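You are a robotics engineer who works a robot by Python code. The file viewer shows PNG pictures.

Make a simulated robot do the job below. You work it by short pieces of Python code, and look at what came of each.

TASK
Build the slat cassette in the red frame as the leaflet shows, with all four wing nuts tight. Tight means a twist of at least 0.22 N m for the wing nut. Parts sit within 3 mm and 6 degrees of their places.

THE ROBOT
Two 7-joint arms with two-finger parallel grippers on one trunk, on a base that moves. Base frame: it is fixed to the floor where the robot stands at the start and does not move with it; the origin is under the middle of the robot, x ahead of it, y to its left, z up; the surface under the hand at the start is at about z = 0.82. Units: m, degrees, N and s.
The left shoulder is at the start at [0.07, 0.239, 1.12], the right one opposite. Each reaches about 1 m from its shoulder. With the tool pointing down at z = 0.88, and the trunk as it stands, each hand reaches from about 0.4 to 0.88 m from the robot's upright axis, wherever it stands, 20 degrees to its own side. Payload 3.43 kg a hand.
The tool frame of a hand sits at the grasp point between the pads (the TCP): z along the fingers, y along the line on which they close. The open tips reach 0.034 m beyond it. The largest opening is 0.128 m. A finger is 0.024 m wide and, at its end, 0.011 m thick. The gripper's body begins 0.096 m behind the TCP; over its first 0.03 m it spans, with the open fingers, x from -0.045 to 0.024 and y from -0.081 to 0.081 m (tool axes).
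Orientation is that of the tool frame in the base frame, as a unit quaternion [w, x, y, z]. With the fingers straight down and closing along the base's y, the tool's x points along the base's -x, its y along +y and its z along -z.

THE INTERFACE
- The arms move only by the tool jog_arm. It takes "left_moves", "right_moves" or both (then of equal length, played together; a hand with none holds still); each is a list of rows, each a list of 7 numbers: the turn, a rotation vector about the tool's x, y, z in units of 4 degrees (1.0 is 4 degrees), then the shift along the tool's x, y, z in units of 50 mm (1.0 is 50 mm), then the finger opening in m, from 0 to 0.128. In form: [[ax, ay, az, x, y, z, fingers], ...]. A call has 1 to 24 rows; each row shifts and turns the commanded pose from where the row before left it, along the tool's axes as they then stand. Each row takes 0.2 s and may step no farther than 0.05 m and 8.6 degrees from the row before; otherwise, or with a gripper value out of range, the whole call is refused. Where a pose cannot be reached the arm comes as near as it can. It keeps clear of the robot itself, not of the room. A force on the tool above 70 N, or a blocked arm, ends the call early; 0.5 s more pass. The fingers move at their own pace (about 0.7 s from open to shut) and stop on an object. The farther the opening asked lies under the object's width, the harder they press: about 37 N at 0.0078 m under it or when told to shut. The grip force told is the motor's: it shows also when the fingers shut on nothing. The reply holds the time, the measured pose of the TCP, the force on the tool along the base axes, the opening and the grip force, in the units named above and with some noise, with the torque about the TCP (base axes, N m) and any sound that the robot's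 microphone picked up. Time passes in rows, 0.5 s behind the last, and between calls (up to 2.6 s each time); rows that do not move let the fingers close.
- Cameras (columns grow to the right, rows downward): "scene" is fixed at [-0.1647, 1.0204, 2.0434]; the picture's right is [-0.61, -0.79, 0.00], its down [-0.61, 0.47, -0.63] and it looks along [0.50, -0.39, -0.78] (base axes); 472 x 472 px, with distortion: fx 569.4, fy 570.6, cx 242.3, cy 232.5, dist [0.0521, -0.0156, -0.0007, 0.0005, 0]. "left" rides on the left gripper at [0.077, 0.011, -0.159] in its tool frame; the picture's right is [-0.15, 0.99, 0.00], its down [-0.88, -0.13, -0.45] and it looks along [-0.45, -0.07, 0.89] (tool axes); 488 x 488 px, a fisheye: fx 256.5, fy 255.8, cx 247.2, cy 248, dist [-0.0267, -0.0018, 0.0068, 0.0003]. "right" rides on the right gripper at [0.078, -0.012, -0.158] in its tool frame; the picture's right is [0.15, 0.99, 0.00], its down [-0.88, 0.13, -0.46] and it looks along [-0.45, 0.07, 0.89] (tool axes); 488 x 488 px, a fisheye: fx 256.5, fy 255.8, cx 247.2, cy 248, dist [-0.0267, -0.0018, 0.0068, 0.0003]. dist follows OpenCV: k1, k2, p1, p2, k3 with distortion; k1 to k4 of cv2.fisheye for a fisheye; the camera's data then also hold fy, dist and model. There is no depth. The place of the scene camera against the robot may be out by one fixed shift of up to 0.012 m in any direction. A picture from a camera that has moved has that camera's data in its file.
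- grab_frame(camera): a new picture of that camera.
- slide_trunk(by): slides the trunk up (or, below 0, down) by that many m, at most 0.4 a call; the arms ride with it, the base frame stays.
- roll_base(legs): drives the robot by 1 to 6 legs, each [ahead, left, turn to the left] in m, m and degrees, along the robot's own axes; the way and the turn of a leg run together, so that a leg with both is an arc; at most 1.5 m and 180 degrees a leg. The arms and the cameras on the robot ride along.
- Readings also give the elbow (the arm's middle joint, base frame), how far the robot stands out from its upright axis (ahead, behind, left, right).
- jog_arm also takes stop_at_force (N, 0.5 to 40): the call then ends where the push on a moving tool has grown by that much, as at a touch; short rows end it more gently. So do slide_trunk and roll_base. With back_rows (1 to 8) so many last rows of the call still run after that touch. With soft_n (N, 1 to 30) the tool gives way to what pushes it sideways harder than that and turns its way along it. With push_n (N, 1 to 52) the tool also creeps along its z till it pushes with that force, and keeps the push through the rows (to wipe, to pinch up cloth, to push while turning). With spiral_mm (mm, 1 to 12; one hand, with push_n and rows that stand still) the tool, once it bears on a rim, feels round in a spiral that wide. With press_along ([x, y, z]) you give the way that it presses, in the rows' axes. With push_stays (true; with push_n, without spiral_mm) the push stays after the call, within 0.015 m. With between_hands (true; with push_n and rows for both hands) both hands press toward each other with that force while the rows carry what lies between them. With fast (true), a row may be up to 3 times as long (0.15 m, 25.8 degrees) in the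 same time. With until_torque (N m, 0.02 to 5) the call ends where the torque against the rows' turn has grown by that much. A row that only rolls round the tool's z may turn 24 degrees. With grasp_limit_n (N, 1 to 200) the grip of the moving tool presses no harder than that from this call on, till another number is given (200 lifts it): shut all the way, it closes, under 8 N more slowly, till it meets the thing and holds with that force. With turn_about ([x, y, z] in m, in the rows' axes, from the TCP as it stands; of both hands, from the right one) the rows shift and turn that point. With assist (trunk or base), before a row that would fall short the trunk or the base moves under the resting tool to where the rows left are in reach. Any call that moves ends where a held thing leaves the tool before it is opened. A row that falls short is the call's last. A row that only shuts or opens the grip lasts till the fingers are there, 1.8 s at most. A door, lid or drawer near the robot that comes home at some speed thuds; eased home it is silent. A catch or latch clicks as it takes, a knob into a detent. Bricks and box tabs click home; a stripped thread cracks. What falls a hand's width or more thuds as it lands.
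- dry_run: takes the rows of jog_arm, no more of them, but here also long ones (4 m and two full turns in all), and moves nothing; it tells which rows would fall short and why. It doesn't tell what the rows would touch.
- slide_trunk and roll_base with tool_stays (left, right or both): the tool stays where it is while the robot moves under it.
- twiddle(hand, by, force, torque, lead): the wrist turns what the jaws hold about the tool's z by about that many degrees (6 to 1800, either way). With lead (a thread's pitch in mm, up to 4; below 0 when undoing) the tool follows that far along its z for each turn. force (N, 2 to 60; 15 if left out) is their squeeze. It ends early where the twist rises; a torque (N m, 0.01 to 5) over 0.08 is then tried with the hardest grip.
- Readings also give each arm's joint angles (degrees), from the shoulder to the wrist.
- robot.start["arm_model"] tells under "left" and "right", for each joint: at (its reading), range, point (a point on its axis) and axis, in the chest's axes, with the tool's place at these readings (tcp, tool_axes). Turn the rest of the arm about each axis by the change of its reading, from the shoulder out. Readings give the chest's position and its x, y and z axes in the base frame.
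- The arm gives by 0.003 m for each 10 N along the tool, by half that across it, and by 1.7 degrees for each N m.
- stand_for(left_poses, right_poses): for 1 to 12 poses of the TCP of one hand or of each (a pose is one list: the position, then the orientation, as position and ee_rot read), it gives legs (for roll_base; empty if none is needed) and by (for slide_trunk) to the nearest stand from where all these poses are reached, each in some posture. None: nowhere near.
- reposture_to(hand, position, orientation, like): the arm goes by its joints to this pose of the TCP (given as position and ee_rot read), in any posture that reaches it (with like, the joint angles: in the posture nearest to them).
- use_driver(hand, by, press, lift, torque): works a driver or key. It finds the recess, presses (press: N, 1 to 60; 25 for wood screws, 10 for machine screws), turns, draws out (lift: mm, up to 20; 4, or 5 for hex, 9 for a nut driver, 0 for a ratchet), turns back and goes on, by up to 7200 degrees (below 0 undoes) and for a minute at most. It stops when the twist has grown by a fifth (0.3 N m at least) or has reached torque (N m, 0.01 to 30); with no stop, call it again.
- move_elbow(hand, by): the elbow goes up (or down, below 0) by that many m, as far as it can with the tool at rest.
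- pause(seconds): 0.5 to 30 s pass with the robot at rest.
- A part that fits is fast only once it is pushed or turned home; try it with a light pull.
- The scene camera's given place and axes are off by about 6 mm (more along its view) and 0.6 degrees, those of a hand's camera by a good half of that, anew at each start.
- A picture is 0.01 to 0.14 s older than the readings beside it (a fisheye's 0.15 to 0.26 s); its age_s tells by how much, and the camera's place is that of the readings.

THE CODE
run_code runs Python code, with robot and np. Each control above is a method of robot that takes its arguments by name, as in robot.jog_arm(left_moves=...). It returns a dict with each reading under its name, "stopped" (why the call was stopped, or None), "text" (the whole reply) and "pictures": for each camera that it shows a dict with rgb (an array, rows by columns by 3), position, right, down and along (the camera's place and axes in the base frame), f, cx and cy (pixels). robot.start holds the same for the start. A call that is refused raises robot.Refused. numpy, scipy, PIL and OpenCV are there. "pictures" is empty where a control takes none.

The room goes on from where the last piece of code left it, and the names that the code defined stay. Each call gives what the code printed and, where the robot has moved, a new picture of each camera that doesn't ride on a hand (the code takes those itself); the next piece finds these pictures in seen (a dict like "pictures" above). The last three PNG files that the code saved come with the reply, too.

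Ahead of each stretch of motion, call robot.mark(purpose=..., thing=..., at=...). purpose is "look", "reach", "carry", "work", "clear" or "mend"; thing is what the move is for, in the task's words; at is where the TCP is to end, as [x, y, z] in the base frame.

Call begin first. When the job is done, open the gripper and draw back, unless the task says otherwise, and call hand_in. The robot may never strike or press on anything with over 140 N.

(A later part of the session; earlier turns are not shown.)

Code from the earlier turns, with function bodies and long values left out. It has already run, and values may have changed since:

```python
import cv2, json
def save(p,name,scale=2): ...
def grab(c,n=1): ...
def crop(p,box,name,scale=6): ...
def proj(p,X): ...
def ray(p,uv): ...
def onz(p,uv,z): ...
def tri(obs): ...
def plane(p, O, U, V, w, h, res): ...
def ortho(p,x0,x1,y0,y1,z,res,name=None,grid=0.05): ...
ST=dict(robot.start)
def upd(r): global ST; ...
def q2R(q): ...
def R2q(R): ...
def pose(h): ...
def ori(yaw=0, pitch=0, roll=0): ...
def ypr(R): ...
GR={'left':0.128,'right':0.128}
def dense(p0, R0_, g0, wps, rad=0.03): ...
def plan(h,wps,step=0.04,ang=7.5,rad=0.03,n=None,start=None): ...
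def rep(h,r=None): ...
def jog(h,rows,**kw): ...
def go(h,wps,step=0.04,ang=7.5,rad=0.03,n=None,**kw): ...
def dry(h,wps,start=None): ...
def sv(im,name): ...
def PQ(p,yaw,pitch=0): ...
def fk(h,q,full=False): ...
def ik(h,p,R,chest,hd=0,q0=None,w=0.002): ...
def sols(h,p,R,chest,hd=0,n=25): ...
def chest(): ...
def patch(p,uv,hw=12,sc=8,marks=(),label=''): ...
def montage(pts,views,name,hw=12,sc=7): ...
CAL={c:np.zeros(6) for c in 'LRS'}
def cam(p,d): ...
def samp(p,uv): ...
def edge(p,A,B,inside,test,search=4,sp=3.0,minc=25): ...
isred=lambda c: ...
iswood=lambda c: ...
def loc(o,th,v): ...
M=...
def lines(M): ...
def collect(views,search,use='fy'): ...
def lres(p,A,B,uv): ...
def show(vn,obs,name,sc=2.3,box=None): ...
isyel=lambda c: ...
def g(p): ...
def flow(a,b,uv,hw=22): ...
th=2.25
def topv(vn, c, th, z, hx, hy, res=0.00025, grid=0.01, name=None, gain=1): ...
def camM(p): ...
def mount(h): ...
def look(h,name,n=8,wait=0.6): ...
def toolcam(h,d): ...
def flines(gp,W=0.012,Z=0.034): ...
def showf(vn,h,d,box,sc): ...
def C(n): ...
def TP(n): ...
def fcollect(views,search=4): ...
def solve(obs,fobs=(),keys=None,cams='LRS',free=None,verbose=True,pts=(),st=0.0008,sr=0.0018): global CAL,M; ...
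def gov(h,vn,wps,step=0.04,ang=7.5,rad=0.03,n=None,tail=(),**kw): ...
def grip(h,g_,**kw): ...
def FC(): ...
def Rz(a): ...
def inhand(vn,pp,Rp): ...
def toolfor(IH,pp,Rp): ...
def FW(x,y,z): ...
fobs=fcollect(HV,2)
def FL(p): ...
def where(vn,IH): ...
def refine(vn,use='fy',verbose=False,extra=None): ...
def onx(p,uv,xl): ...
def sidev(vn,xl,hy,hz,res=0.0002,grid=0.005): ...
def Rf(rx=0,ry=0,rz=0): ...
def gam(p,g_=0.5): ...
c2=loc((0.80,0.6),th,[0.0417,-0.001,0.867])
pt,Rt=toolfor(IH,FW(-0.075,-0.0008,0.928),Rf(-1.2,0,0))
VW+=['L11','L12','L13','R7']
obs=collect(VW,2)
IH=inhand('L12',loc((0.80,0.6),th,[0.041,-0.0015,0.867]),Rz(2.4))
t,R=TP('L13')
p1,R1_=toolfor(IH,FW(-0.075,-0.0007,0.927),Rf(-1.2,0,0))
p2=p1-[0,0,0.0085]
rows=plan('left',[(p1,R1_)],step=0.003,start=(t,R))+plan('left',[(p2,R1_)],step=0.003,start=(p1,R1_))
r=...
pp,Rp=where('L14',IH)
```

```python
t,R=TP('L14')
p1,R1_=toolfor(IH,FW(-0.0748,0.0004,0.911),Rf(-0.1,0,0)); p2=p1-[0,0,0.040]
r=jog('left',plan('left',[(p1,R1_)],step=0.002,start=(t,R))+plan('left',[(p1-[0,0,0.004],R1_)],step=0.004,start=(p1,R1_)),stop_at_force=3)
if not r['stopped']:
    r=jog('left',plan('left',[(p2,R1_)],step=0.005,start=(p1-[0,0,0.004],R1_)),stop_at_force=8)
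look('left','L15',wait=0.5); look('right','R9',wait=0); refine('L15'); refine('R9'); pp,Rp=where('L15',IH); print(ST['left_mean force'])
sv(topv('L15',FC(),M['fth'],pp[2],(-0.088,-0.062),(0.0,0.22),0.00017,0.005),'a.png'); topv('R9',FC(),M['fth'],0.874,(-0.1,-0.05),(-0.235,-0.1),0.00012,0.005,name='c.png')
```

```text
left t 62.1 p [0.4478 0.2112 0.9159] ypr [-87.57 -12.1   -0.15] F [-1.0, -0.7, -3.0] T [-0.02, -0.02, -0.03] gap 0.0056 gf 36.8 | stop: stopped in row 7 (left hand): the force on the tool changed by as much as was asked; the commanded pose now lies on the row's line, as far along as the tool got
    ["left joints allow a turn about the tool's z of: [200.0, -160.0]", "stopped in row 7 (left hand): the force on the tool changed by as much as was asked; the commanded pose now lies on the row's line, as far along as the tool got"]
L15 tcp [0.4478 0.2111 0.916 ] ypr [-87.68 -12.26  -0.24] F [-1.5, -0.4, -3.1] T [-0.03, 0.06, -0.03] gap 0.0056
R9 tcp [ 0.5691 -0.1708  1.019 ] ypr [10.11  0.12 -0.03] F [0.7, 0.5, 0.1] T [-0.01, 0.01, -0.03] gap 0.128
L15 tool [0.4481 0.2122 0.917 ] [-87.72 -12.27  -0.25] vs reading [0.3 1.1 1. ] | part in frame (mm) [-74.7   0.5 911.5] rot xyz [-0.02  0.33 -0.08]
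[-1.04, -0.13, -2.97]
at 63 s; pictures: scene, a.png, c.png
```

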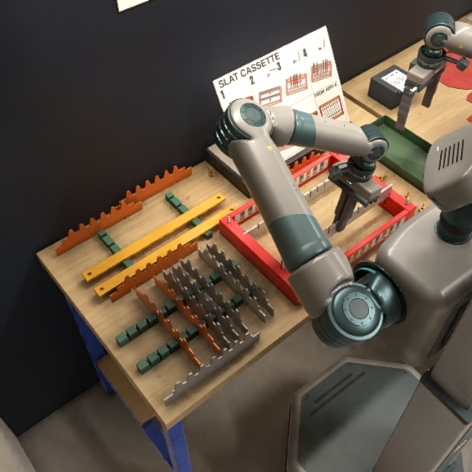

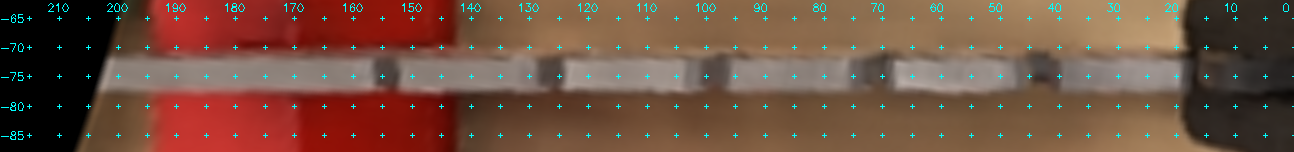

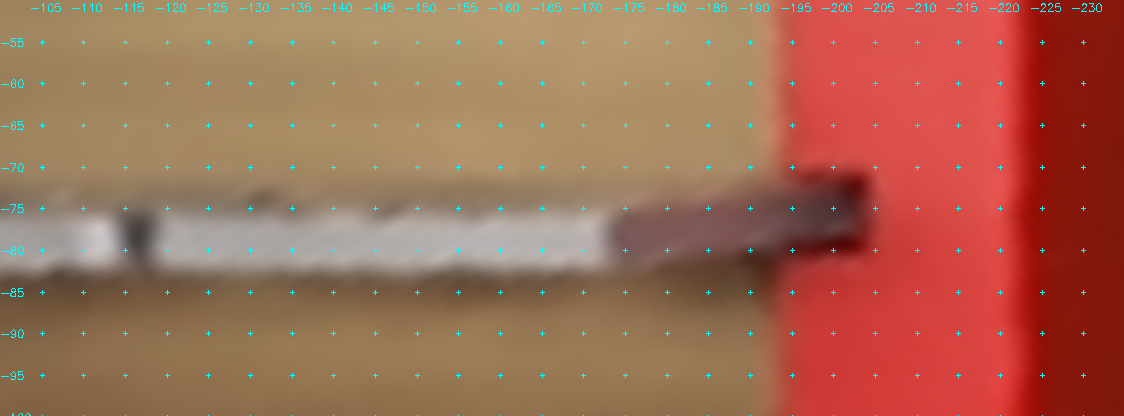

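```python
t,R=TP('L15')
p2,R1_=toolfor(IH,FW(-0.0752,0.0003,0.870),Rf(0,0.1,-0.05))
r=jog('left',plan('left',[(p2,R1_)],step=0.005,start=(t,R)),stop_at_force=9)
look('left','L16',wait=0.5); look('right','R10',wait=0); refine('L16'); refine('R10'); pp,Rp=where('L16',IH); print(ST['left_mean force'])
sv(topv('L16',FC(),M['fth'],pp[2],(-0.088,-0.062),(0.0,0.22),0.00017,0.005),'a.png'); topv('R10',FC(),M['fth'],0.874,(-0.1,-0.05),(-0.235,-0.1),0.00012,0.005,name='c.png')
```

```text
left t 65.4 p [0.4474 0.2121 0.8793] ypr [-87.54 -12.26   0.18] F [-1.0, 0.3, -0.7] T [-0.07, 0.03, -0.02] gap 0.0056 gf 36.4 | stop: stopped in row 10 (left hand): the force on the tool changed by as much as was asked; the commanded pose now lies on the row's line, as far along as the tool got
    ["left joints allow a turn about the tool's z of: [200.0, -160.0]", "stopped in row 10 (left hand): the force on the tool changed by as much as was asked; the commanded pose now lies on the row's line, as far along as the tool got"]
L16 tcp [0.4473 0.2121 0.8793] ypr [-87.58 -12.11   0.15] F [-1.4, 0.1, -0.7] T [0.04, 0.05, 0.03] gap 0.0056
R10 tcp [ 0.5691 -0.1708  1.019 ] ypr [10.11  0.12 -0.02] F [-0.6, -0.2, 0.1] T [-0.01, 0.0, 0.01] gap 0.128
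L16 tool [0.4485 0.2118 0.8797] [-87.74 -12.32  -0.25] vs reading [ 1.2 -0.3  0.4] | part in frame (mm) [-74.3   0.1 874.3] rot xyz [ 0.03  0.34 -0.1 ]
[-0.75, 0.35, -0.53]
at 66 s; pictures: scene, a.png, c.png
```

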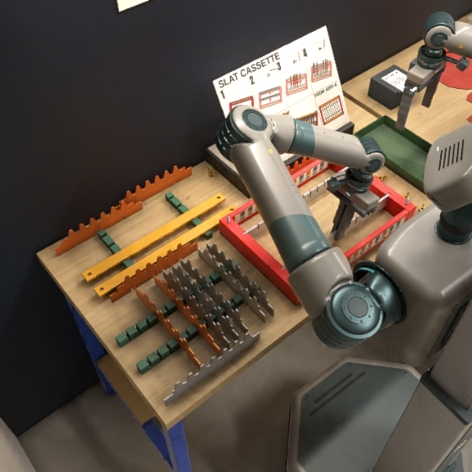

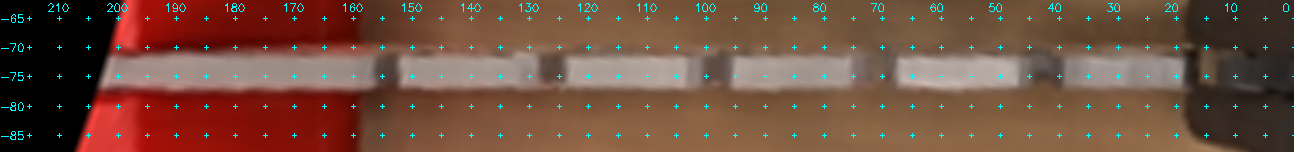

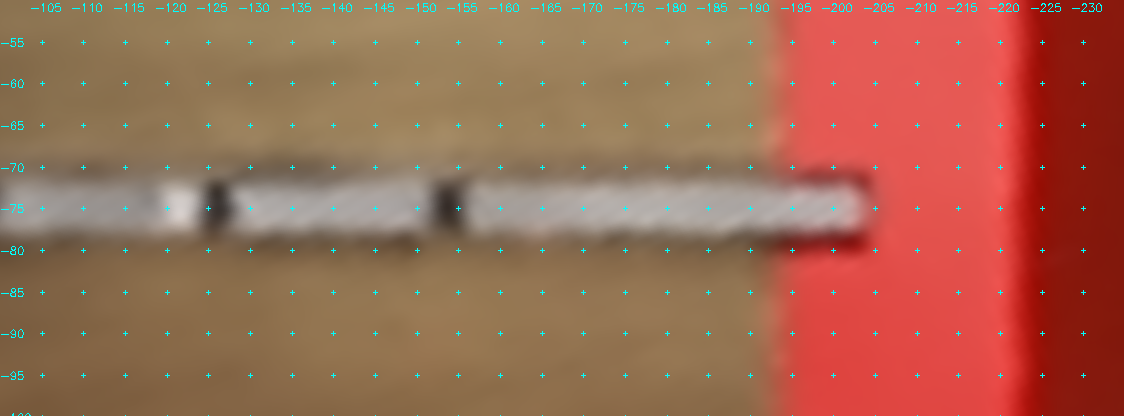

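```python
def gridim(im,hy,hz,res,grid,flipy=True):
    im=np.clip(im,0,255).astype(np.uint8).copy()
    ys=np.arange(np.ceil(hy[0]/grid),hy[1]/grid)*grid; zs=np.arange(np.ceil(hz[0]/grid),hz[1]/grid)*grid
    for i,y in enumerate(ys):
        cc=int(round((hy[1]-y)/res))
        if grid/res>=36 or i%2==0: cv2.putText(im,'%d'%round(y*1e3),(cc-12,11),0,0.36,(0,255,255),1)
        for z in zs: cv2.drawMarker(im,(cc,int(round((hz[1]-z)/res))),(0,255,255),cv2.MARKER_CROSS,4,1)
    for z in zs: cv2.putText(im,'%d'%round(z*1e3),(0,int(round((hz[1]-z)/res))+4),0,0.36,(0,255,255),1)
    return im
def vert(vn,c,ang,hy,hz,res=0.00025,grid=0.01,g_=1):
    # vertical plane through c whose long axis is local +y of heading ang
    p=C(vn) if isinstance(vn,str) else vn
    if g_!=1: p=gam(p,g_)
    return gridim(plane(p,loc(c,ang,[0,hy[1],hz[1]]),loc((0,0),ang,[0,-1,0]),[0,0,-1],hy[1]-hy[0],hz[1]-hz[0],res),hy,hz,res,grid)
tc=toolcam('left',CAL['L']); tc['rgb']=gam(L3,0.6)['rgb']
sv(gridim(plane(tc,[0.012,0.045,0.045],[0,-1,0],[0,0,-1],0.09,0.13,0.00015),(-0.045,0.045),(-0.085,0.045),0.00015,0.005),'a.png')
ims=[vert(v,(0.8745,0.6),2.3,(-0.05,0.26),(0.81,0.90),0.00024) for v in ('S0',)]+[vert('L4',(0.657,0.6),2.3,(-0.09,0.22),(0.81,0.90),0.00024),vert('L12',(0.657,0.6),2.3,(-0.09,0.22),(0.81,0.90),0.00024)]
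sv(np.vstack(ims),'b.png')
sv(np.vstack([topv(v,(0.5,0.65),2.3,0.8195,(-0.19,0.19),(-0.2,0.2),0.0004,0.02)[:,:] for v in ('L0',)]),'c.png')
```

```text
at 66 s; pictures: a.png, b.png, c.png
```

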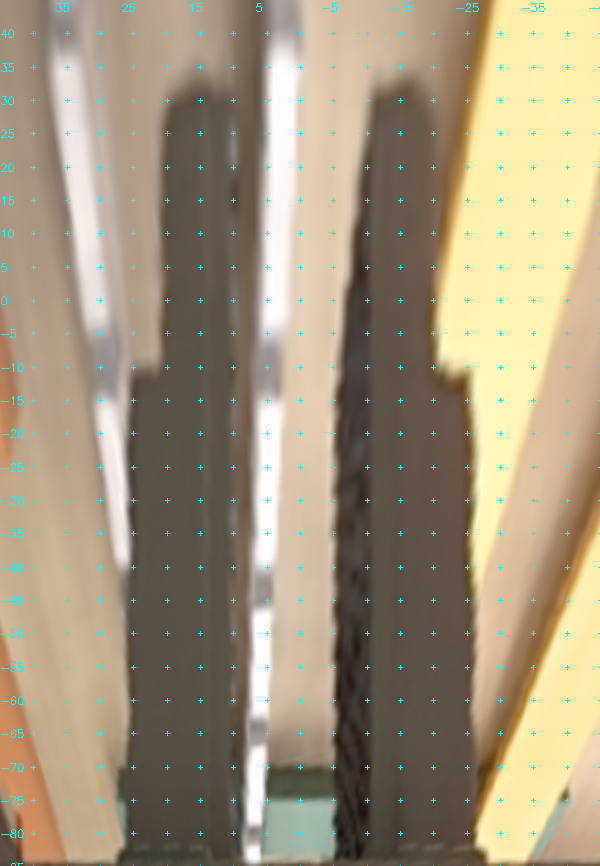

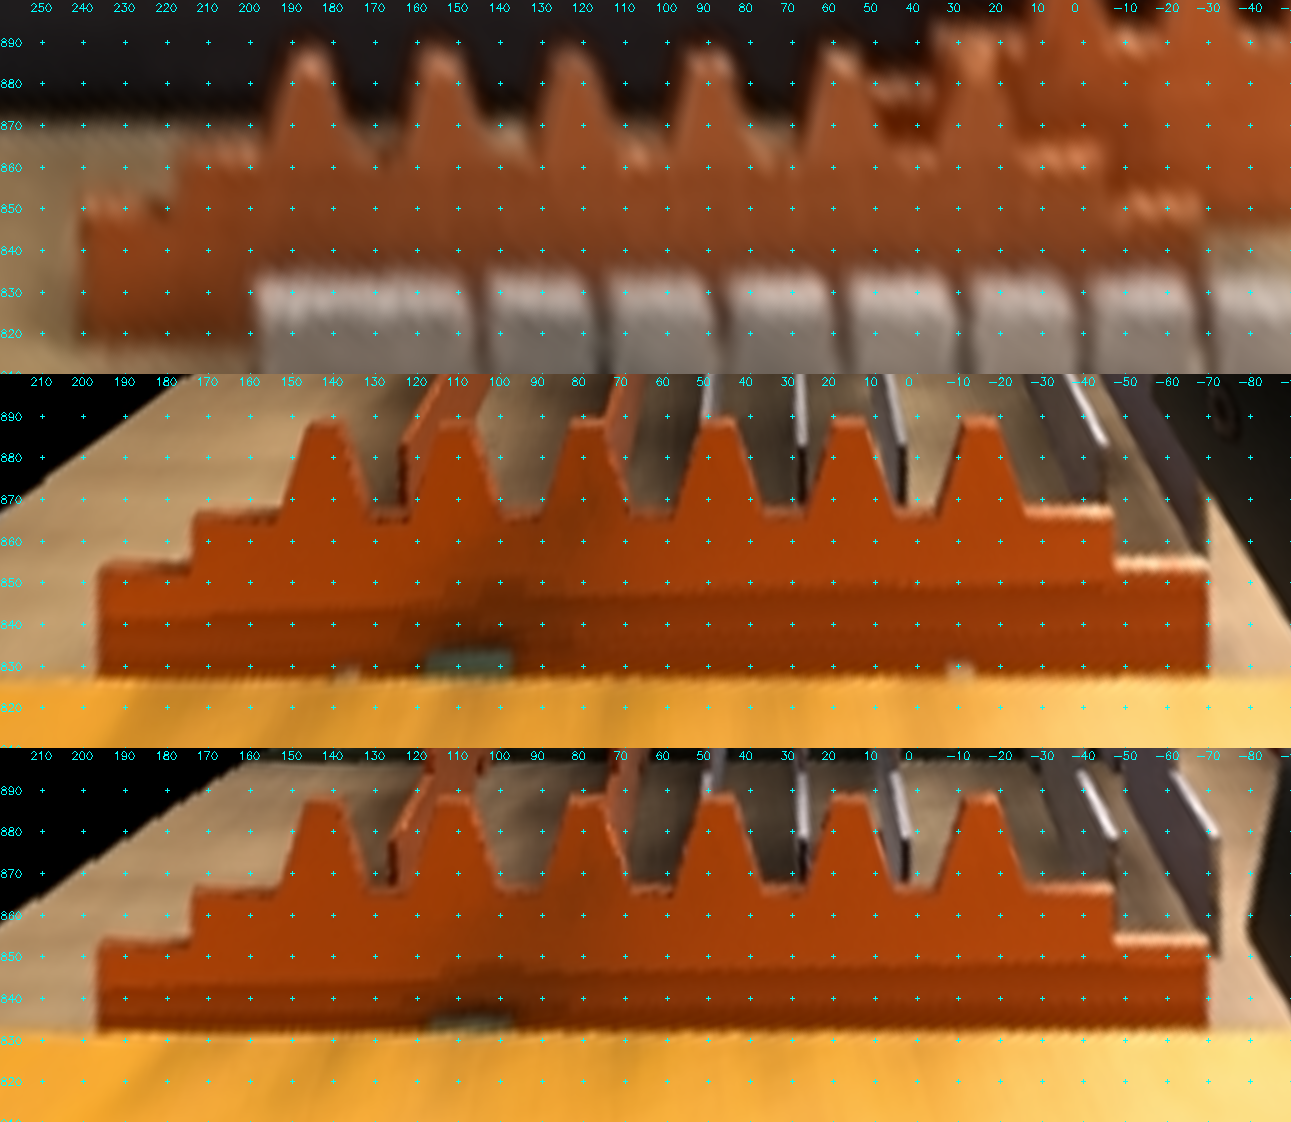

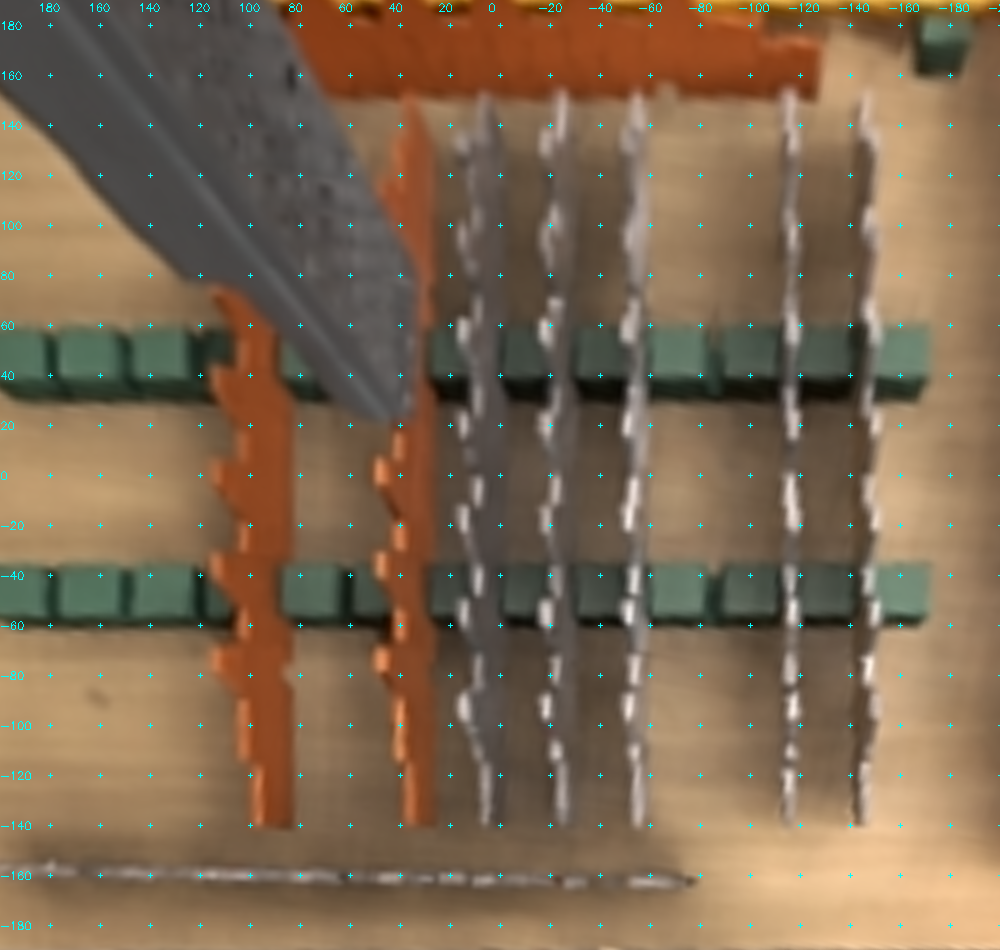

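```python
def release(h,vn,g_,up,thing,step=0.025):
    t,R=TP(vn); robot.mark(purpose='clear',thing=thing,at=[round(float(v),4) for v in t+[0,0,up]]); GR[h]=g_
    jog(h,[[0,0,0,0,0,0,g_]]+plan(h,[(t+[0,0,up],R,g_)],step=step,start=(t,R))); return t+[0,0,up],R
RK=lambda x,y,z: loc((0.5,0.65),2.3,[x,y,z])
st=release('left','L16',0.018,0.05,'second comb bar')
tg=RK(-0.003,0.033,0.94)
robot.mark(purpose='reach',thing='copper slat in the rack',at=[round(float(v),4) for v in RK(-0.003,0.033,0.88)])
rows=plan('left',[([0.46,0.26,0.975],ori(-78,-10)),([0.495,0.66,0.975],ori(0,0),0.014),(tg,ori(2.3,0),0.012)],step=0.045,rad=0.05,start=st); print(len(rows))
print(robot.dry_run(left_moves=rows)['text'])
jog('left',rows)
look('left','L17',wait=0.8); refine('L17',verbose=1); t,R=TP('L17'); print(t,ypr(R),ST['left_joint angles']); save(L17,'a.png',2.2)
sv(np.vstack([topv('L17',(0.5,0.65),2.3,z,(-0.16,0.06),(0.0,0.06),0.0002,0.005).transpose(1,0,2) for z in(0.8565,0.8685,0.8905)]),'b.png')
```

```text
left t 67.2 p [0.4483 0.2117 0.9279] ypr [-87.54 -12.26   0.18] F [0.0, 0.2, 0.1] T [0.01, 0.01, 0.02] gap 0.0174 gf 0.0 | stop: None
    ["left joints allow a turn about the tool's z of: [200.0, -170.0]"]
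14
every row is in reach
left t 71.6 p [0.494  0.6816 0.9365] ypr [ 2.41  0.46 -0.12] F [-0.1, 0.1, 0.1] T [-0.01, -0.02, 0.01] gap 0.0116 gf 0.0 | stop: None
    ["left joints allow a turn about the tool's z of: [220.0, -110.0]"]
L17 tcp [0.4949 0.6814 0.9368] ypr [ 2.36  0.39 -0.28] F [0.1, -0.6, 0.0] T [0.01, 0.05, 0.01] gap 0.0116

L17 [-0.9   0.31 -2.1 ] [ 0.093 -0.077 -0.059] sd [1.07 0.98 1.25] [0.09 0.13 0.08]
[0.49216085 0.68217147 0.93812833] [ 2.36  0.34 -0.36] [127.6, 77.2, -122.6, 132.2, 98.3, -87.4, 55.0]
at 72 s; pictures: scene, a.png, b.png
```

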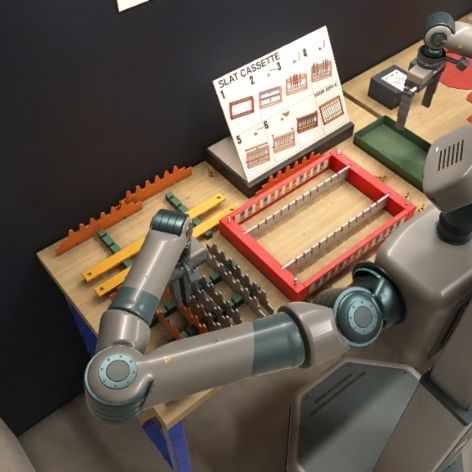

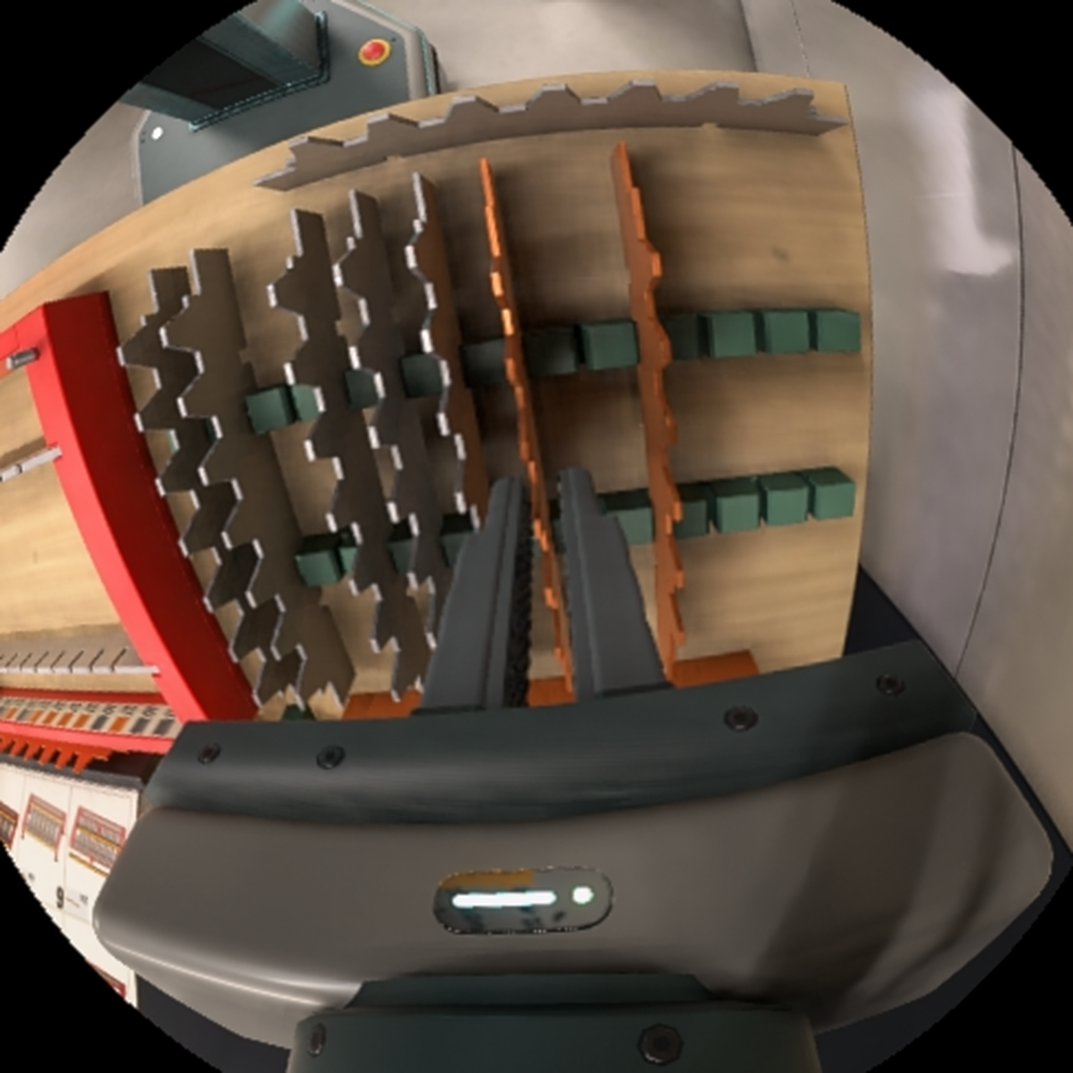

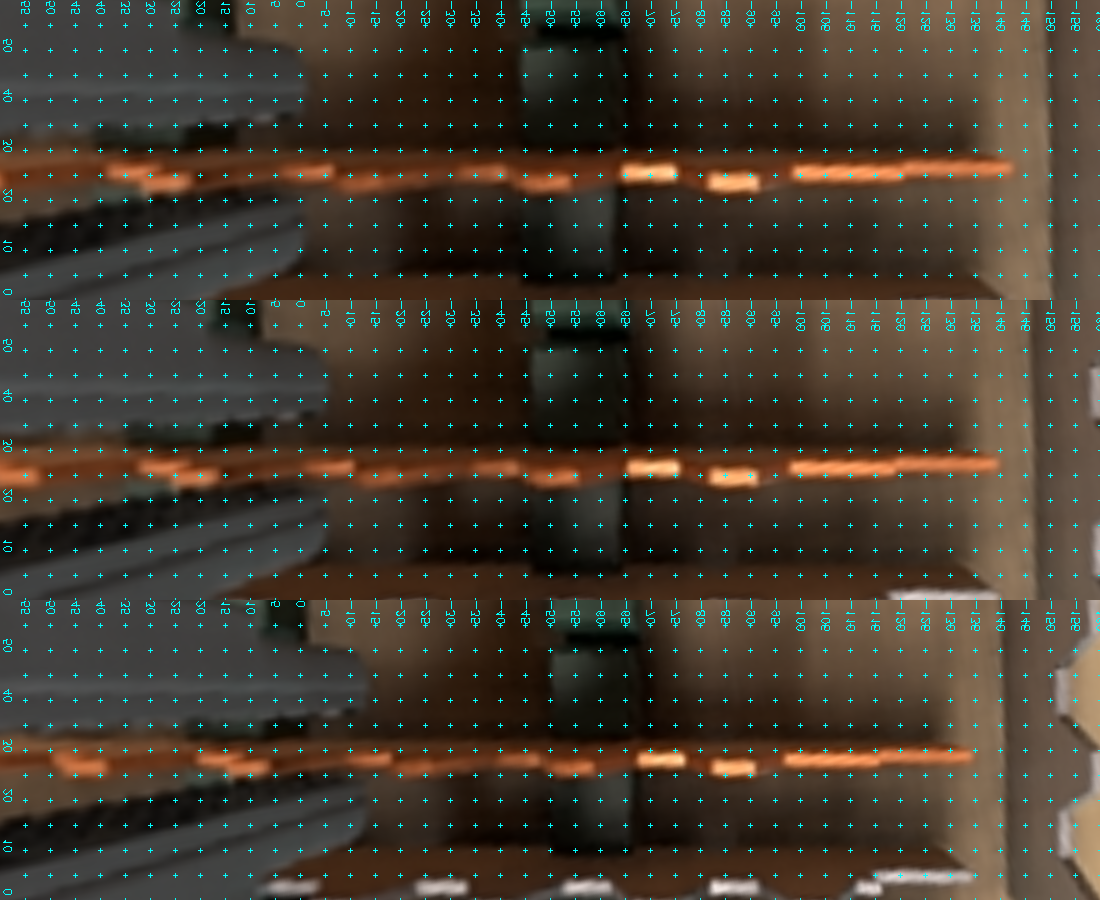

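```python
def slatprof(s,kind='cu'):
    a=np.abs(s); h=np.where(a>0.112,0.031,0.043)
    for c in (0.016,0.048,0.080): h=np.maximum(h,np.where(np.abs(a-c)<0.010,0.043+0.022*np.clip((0.010-np.abs(a-c))/0.006,0,1),0))
    return h
def strip(vn,pp,Rp,s0=-0.15,s1=0.03,w=0.008,res=0.00014,kind='cu',flat=None,g_=0.8):
    # pp: middle of the slat's bottom edge; long axis = part x.  left of picture = s0, up = +y
    p=gam(C(vn),g_); s=np.arange(s0,s1,res); tt=np.arange(w,-w,-res); S,T_=np.meshgrid(s,tt)
    H=slatprof(S,kind) if flat is None else S*0+flat
    uv=proj(p,pp+Rp.apply(np.stack([S,T_,H],-1).reshape(-1,3))).astype(np.float32).reshape(S.shape+(2,))
    im=np.clip(cv2.remap(p['rgb'].astype(np.float32),uv[...,0],uv[...,1],cv2.INTER_CUBIC),0,255).astype(np.uint8).copy()
    for v in np.arange(np.ceil(s0/0.005)*0.005,s1,0.005):
        c=int(round((v-s0)/res))
        for y in (-0.005,0,0.005): cv2.drawMarker(im,(c,int(round((w-y)/res))),(0,255,255),cv2.MARKER_CROSS,4 if y else 2,1)
        if round(v*1e3)%10==0: cv2.putText(im,'%d'%round(v*1e3),(c-12,10),0,0.36,(0,255,255),1)
    return im
sb=RK(-0.0065,0.0265,0.8255)
gov('left','L17',[(sb+[0,0,0.10],ori(2.3),0.012),(sb+[0,0,0.056],None,0.012)],step=0.02,rad=0.008,tail=[0.012,0.0])
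look('left','L18'); t,R=TP('L18'); print(t,ypr(R)); save(L18,'b.png',1.8)
pp=t+R.apply([0,0,0.056]); pp[2]=0.8255
sv(np.vstack([strip('L17',sb,Rz(2.3)),strip('L18',pp,Rz(ypr(R)[0]))]),'a.png')
```

```text
left t 74.3 p [0.4953 0.6762 0.8799] ypr [ 2.41 -0.11  0.23] F [-0.1, 1.3, 0.0] T [0.1, -0.08, 0.0] gap 0.0029 gf 37.0 | stop: None
    ["left joints allow a turn about the tool's z of: [230.0, -110.0]"]
L18 tcp [0.4953 0.6763 0.8799] ypr [ 2.35 -0.04  0.  ] F [-0.4, -1.2, 0.3] T [-0.03, -0.08, -0.03] gap 0.0032
[0.49372285 0.67649209 0.88022461] [ 2.34  0.02 -0.  ]
at 75 s; pictures: scene, b.png, a.png
```

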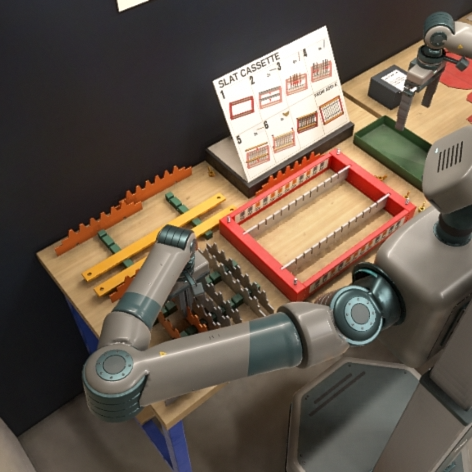

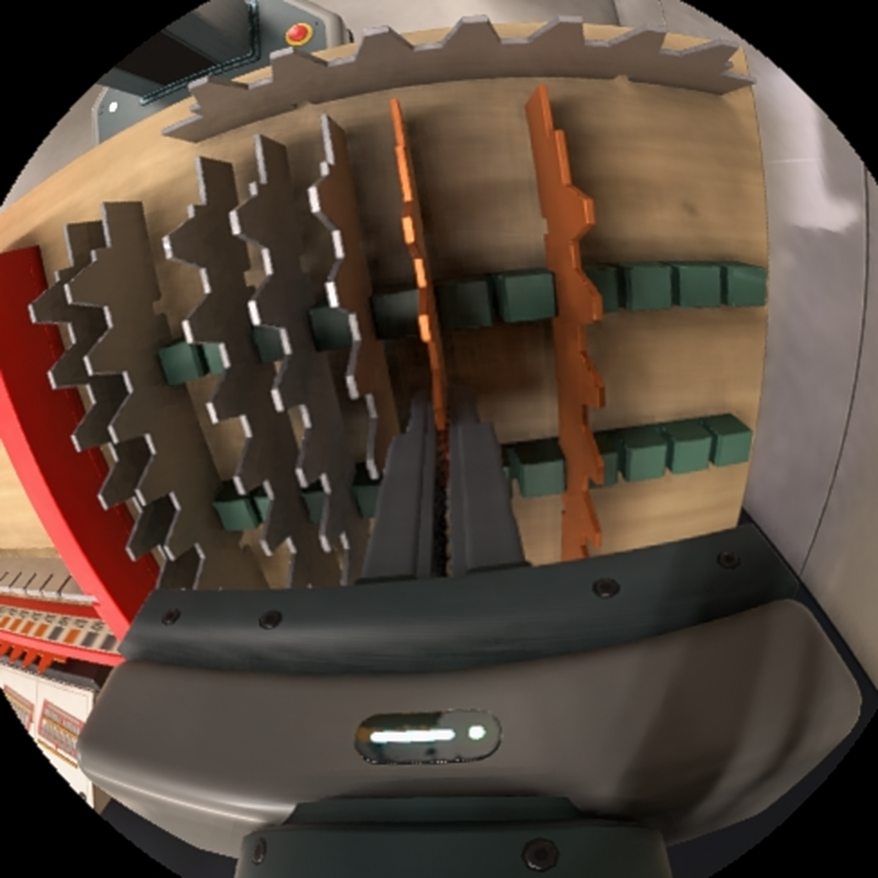

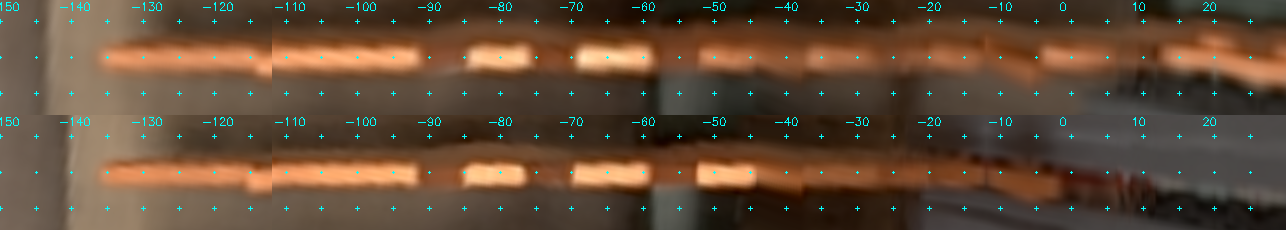

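```python
IH=inhand('L18',pp+Rz(2.34).apply([-0.0006,-0.0001,0]),Rz(2.34)); print(IH[0])
def carry_rows(t,R,pt,Rt,zt=0.99,mid=(),up=0.03):
    rows=plan('left',[(t+[0,0,up],R)],step=0.015,start=(t,R))
    a=t.copy();a[2]=zt; b=pt.copy(); b[2]=zt
    return rows+plan('left',[(a,R),*mid,(b,Rt),(pt,Rt)],step=0.04,rad=0.04,start=(t+[0,0,up],R))
pt,Rt=toolfor(IH,FW(0,-0.0977,0.884),Rf())
robot.mark(purpose='carry',thing='copper slat',at=[round(float(v),4) for v in pt-[0,0,0.038]])
rows=carry_rows(t,R,pt,Rt); print(len(rows),robot.dry_run(left_moves=rows[:24])['text'])
jog('left',rows)
look('left','L19',wait=0.8); refine('L19',verbose=1); pp,Rp=where('L19',IH); save(L19,'a.png',2.2); print(ST['left_joint angles'])
sv(strip('L19',pp,Rp),'b.png')
sv(np.vstack([topv('L19',FC(),M['fth'],0.874,(x-0.012,x+0.012),(-0.18,0.0),0.00014,0.007) for x in(0.075,-0.075)]),'c.png')
```

```text
[ 0.00059957 -0.00010013  0.05472442]
21 every row is in reach
left t 80.2 p [0.5279 0.1207 0.9377] ypr [ 2.41 -0.11  0.23] F [-0.4, -0.5, -2.3] T [-0.02, -0.02, -0.02] gap 0.0032 gf 37.1 | stop: None
    ["left joints allow a turn about the tool's z of: [270.0, -90.0]"]
L19 tcp [0.5267 0.1204 0.9386] ypr [2.45 0.01 0.17] F [-0.4, -0.7, -4.1] T [0.04, 0.01, -0.01] gap 0.0032

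L19 [-0.57  0.89 -1.63] [ 0.347 -0.172  0.051] sd [0.48 0.47 0.24] [0.09 0.07 0.05]
L19 tool [0.5268 0.1208 0.9392] [ 2.31 -0.29  0.08] vs reading [0.1 0.4 0.6] | part in frame (mm) [ -0.4 -97.5 884.5] rot xyz [ 0.08  0.31 -0.02]
[114.3, -6.0, -106.0, 99.9, 112.0, -69.0, 100.9]
at 81 s; pictures: scene, a.png, b.png, c.png
```

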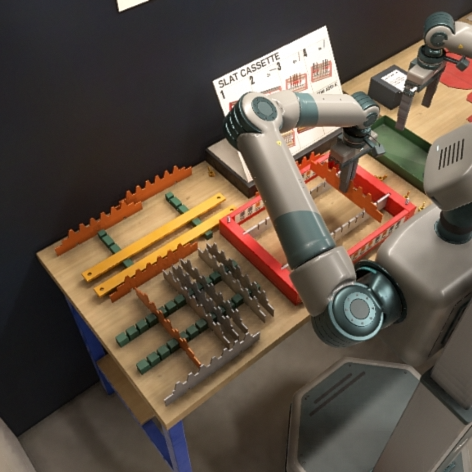

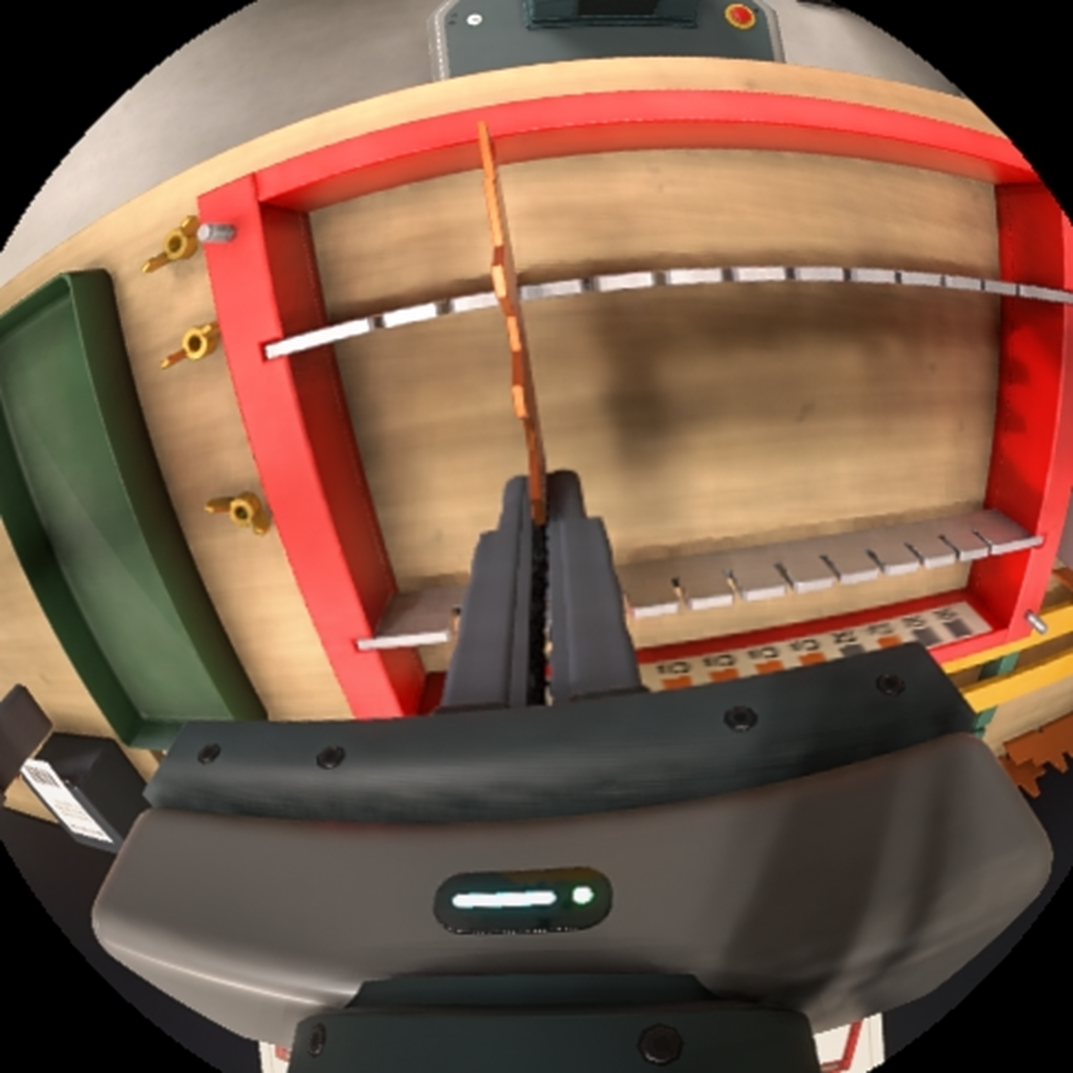

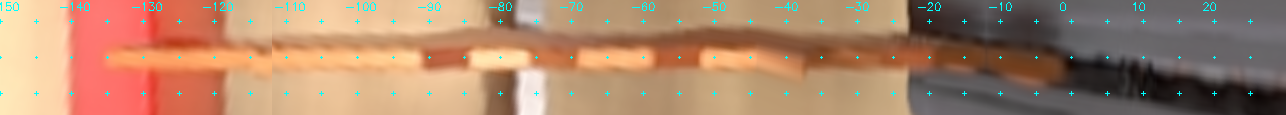

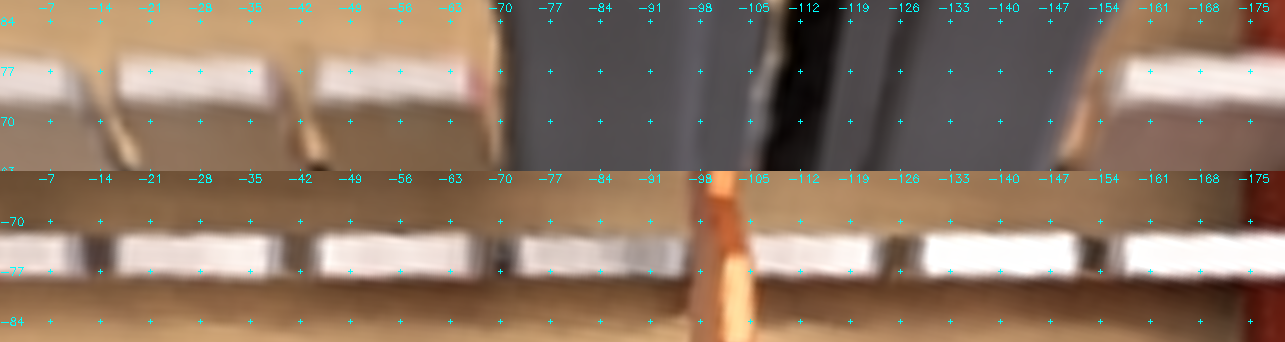

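```python
t,R=TP('L19')
p1,R1_=toolfor(IH,FW(0.0004,-0.0975,0.879),Rf(0,0,0.05)); p2=p1-[0,0,0.038]
r=jog('left',plan('left',[(p1,R1_),(p2,R1_)],step=0.005,rad=0,start=(t,R)),stop_at_force=6)
look('left','L20',wait=0.5); refine('L20'); pp,Rp=where('L20',IH); print(ST['left_mean force'])
sv(strip('L20',pp,Rp),'b.png'); save(L20,'a.png',2.2)
look('right','R11',wait=0); refine('R11')
sv(vert('R11',FW(0,-0.099,0),M['fth']-90,(-0.16,0.16),(0.825,0.92),0.00025),'c.png')
```

```text
left t 83.7 p [0.5274 0.1205 0.899 ] ypr [2.41 0.46 0.22] F [0.2, 1.4, -2.8] T [0.01, 0.05, -0.07] gap 0.0032 gf 37.0 | stop: stopped in row 10 (left hand): the force on the tool changed by as much as was asked; the commanded pose now lies on the row's line, as far along as the tool got
    ["left joints allow a turn about the tool's z of: [270.0, -80.0]", "stopped in row 10 (left hand): the force on the tool changed by as much as was asked; the commanded pose now lies on the row's line, as far along as the tool got"]
L20 tcp [0.5272 0.1205 0.8991] ypr [2.38 0.52 0.28] F [0.1, 0.3, -3.4] T [0.01, 0.02, -0.04] gap 0.0032
L20 tool [0.527  0.12   0.8999] [2.37 0.37 0.28] vs reading [-0.2 -0.5  0.8] | part in frame (mm) [  0.5 -98.1 845.2] rot xyz [ 0.29 -0.35  0.03]
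[-0.65, 0.29, -3.38]
R11 tcp [ 0.5694 -0.1714  1.0194] ypr [10.1   0.11 -0.02] F [0.9, -0.2, -0.3] T [0.02, 0.04, 0.0] gap 0.128
at 84 s; pictures: scene, b.png, a.png, c.png
```

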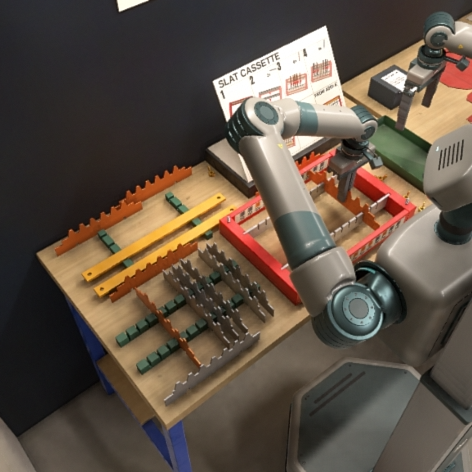

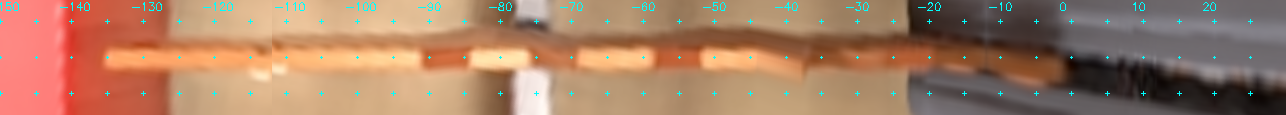

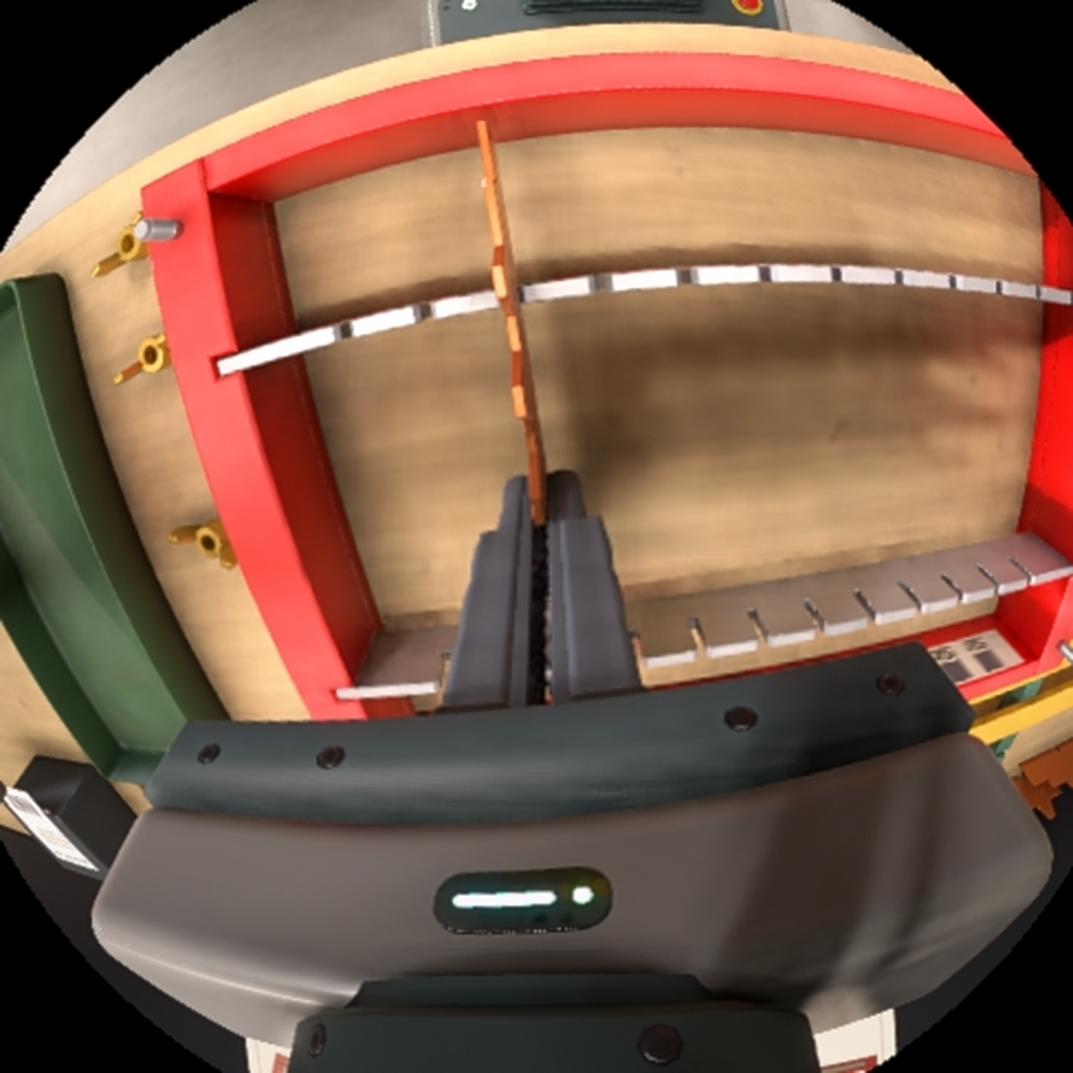

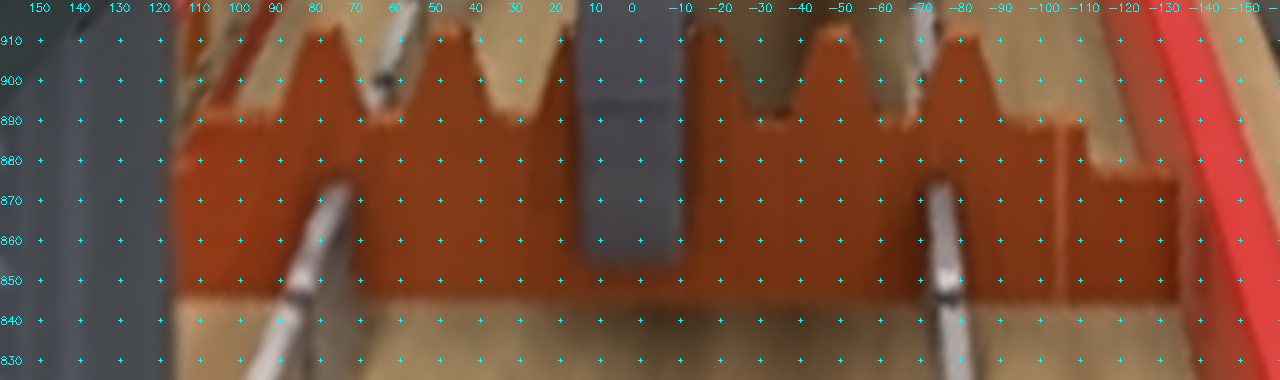

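```python
def to_hover(st,tg,Rg,thing,g_=0.012,zt=0.975,mid=(),dz=0.058):
    robot.mark(purpose='reach',thing=thing,at=[round(float(v),4) for v in np.array(tg)-[0,0,dz]])
    a=st[0].copy(); a[2]=max(zt,a[2]); b=np.array(tg,float); b[2]=max(zt,b[2])
    rows=plan('left',[(a,st[1]),*mid,(b,Rg,g_),(tg,Rg,g_)],step=0.045,rad=0.03,start=st)
    d=robot.dry_run(left_moves=rows[:24])['text']; print(len(rows),d)
    if 'every row' in d: jog('left',rows)
    return rows
st=release('left','L20',0.010,0.055,'copper slat')
sb=RK(-0.0065,0.0865,0.8255)
to_hover(st,sb+[0,0,0.112],ori(2.3),'copper slat in the rack')
look('left','L21',wait=0.7); t,R=TP('L21'); print(t,ypr(R)); save(L21,'b.png',1.8)
sv(strip('L21',sb,Rz(2.3)),'a.png')
S5=grab('scene',6); crop(S5,(260,130,420,270),'c.png',6)
```

```text
left t 85.8 p [0.5283 0.1206 0.9534] ypr [2.41 0.46 0.22] F [-0.7, -0.6, -0.2] T [0.0, 0.0, 0.0] gap 0.0097 gf 0.1 | stop: None
    ["left joints allow a turn about the tool's z of: [270.0, -90.0]"]
16 every row is in reach
left t 90.3 p [0.4918 0.7363 0.9349] ypr [ 2.29 -0.12 -0.11] F [0.0, -0.1, -0.4] T [0.02, 0.0, -0.01] gap 0.0119 gf 0.0 | stop: None
    ["left joints allow a turn about the tool's z of: [210.0, -120.0]"]
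L21 tcp [0.4918 0.7362 0.9349] ypr [ 2.24 -0.15 -0.1 ] F [-0.4, -0.7, -1.0] T [0.02, 0.0, 0.01] gap 0.0119
[0.49071076 0.73775273 0.93539307] [ 2.22 -0.09 -0.1 ]
at 91 s; pictures: scene, b.png, a.png, c.png
```

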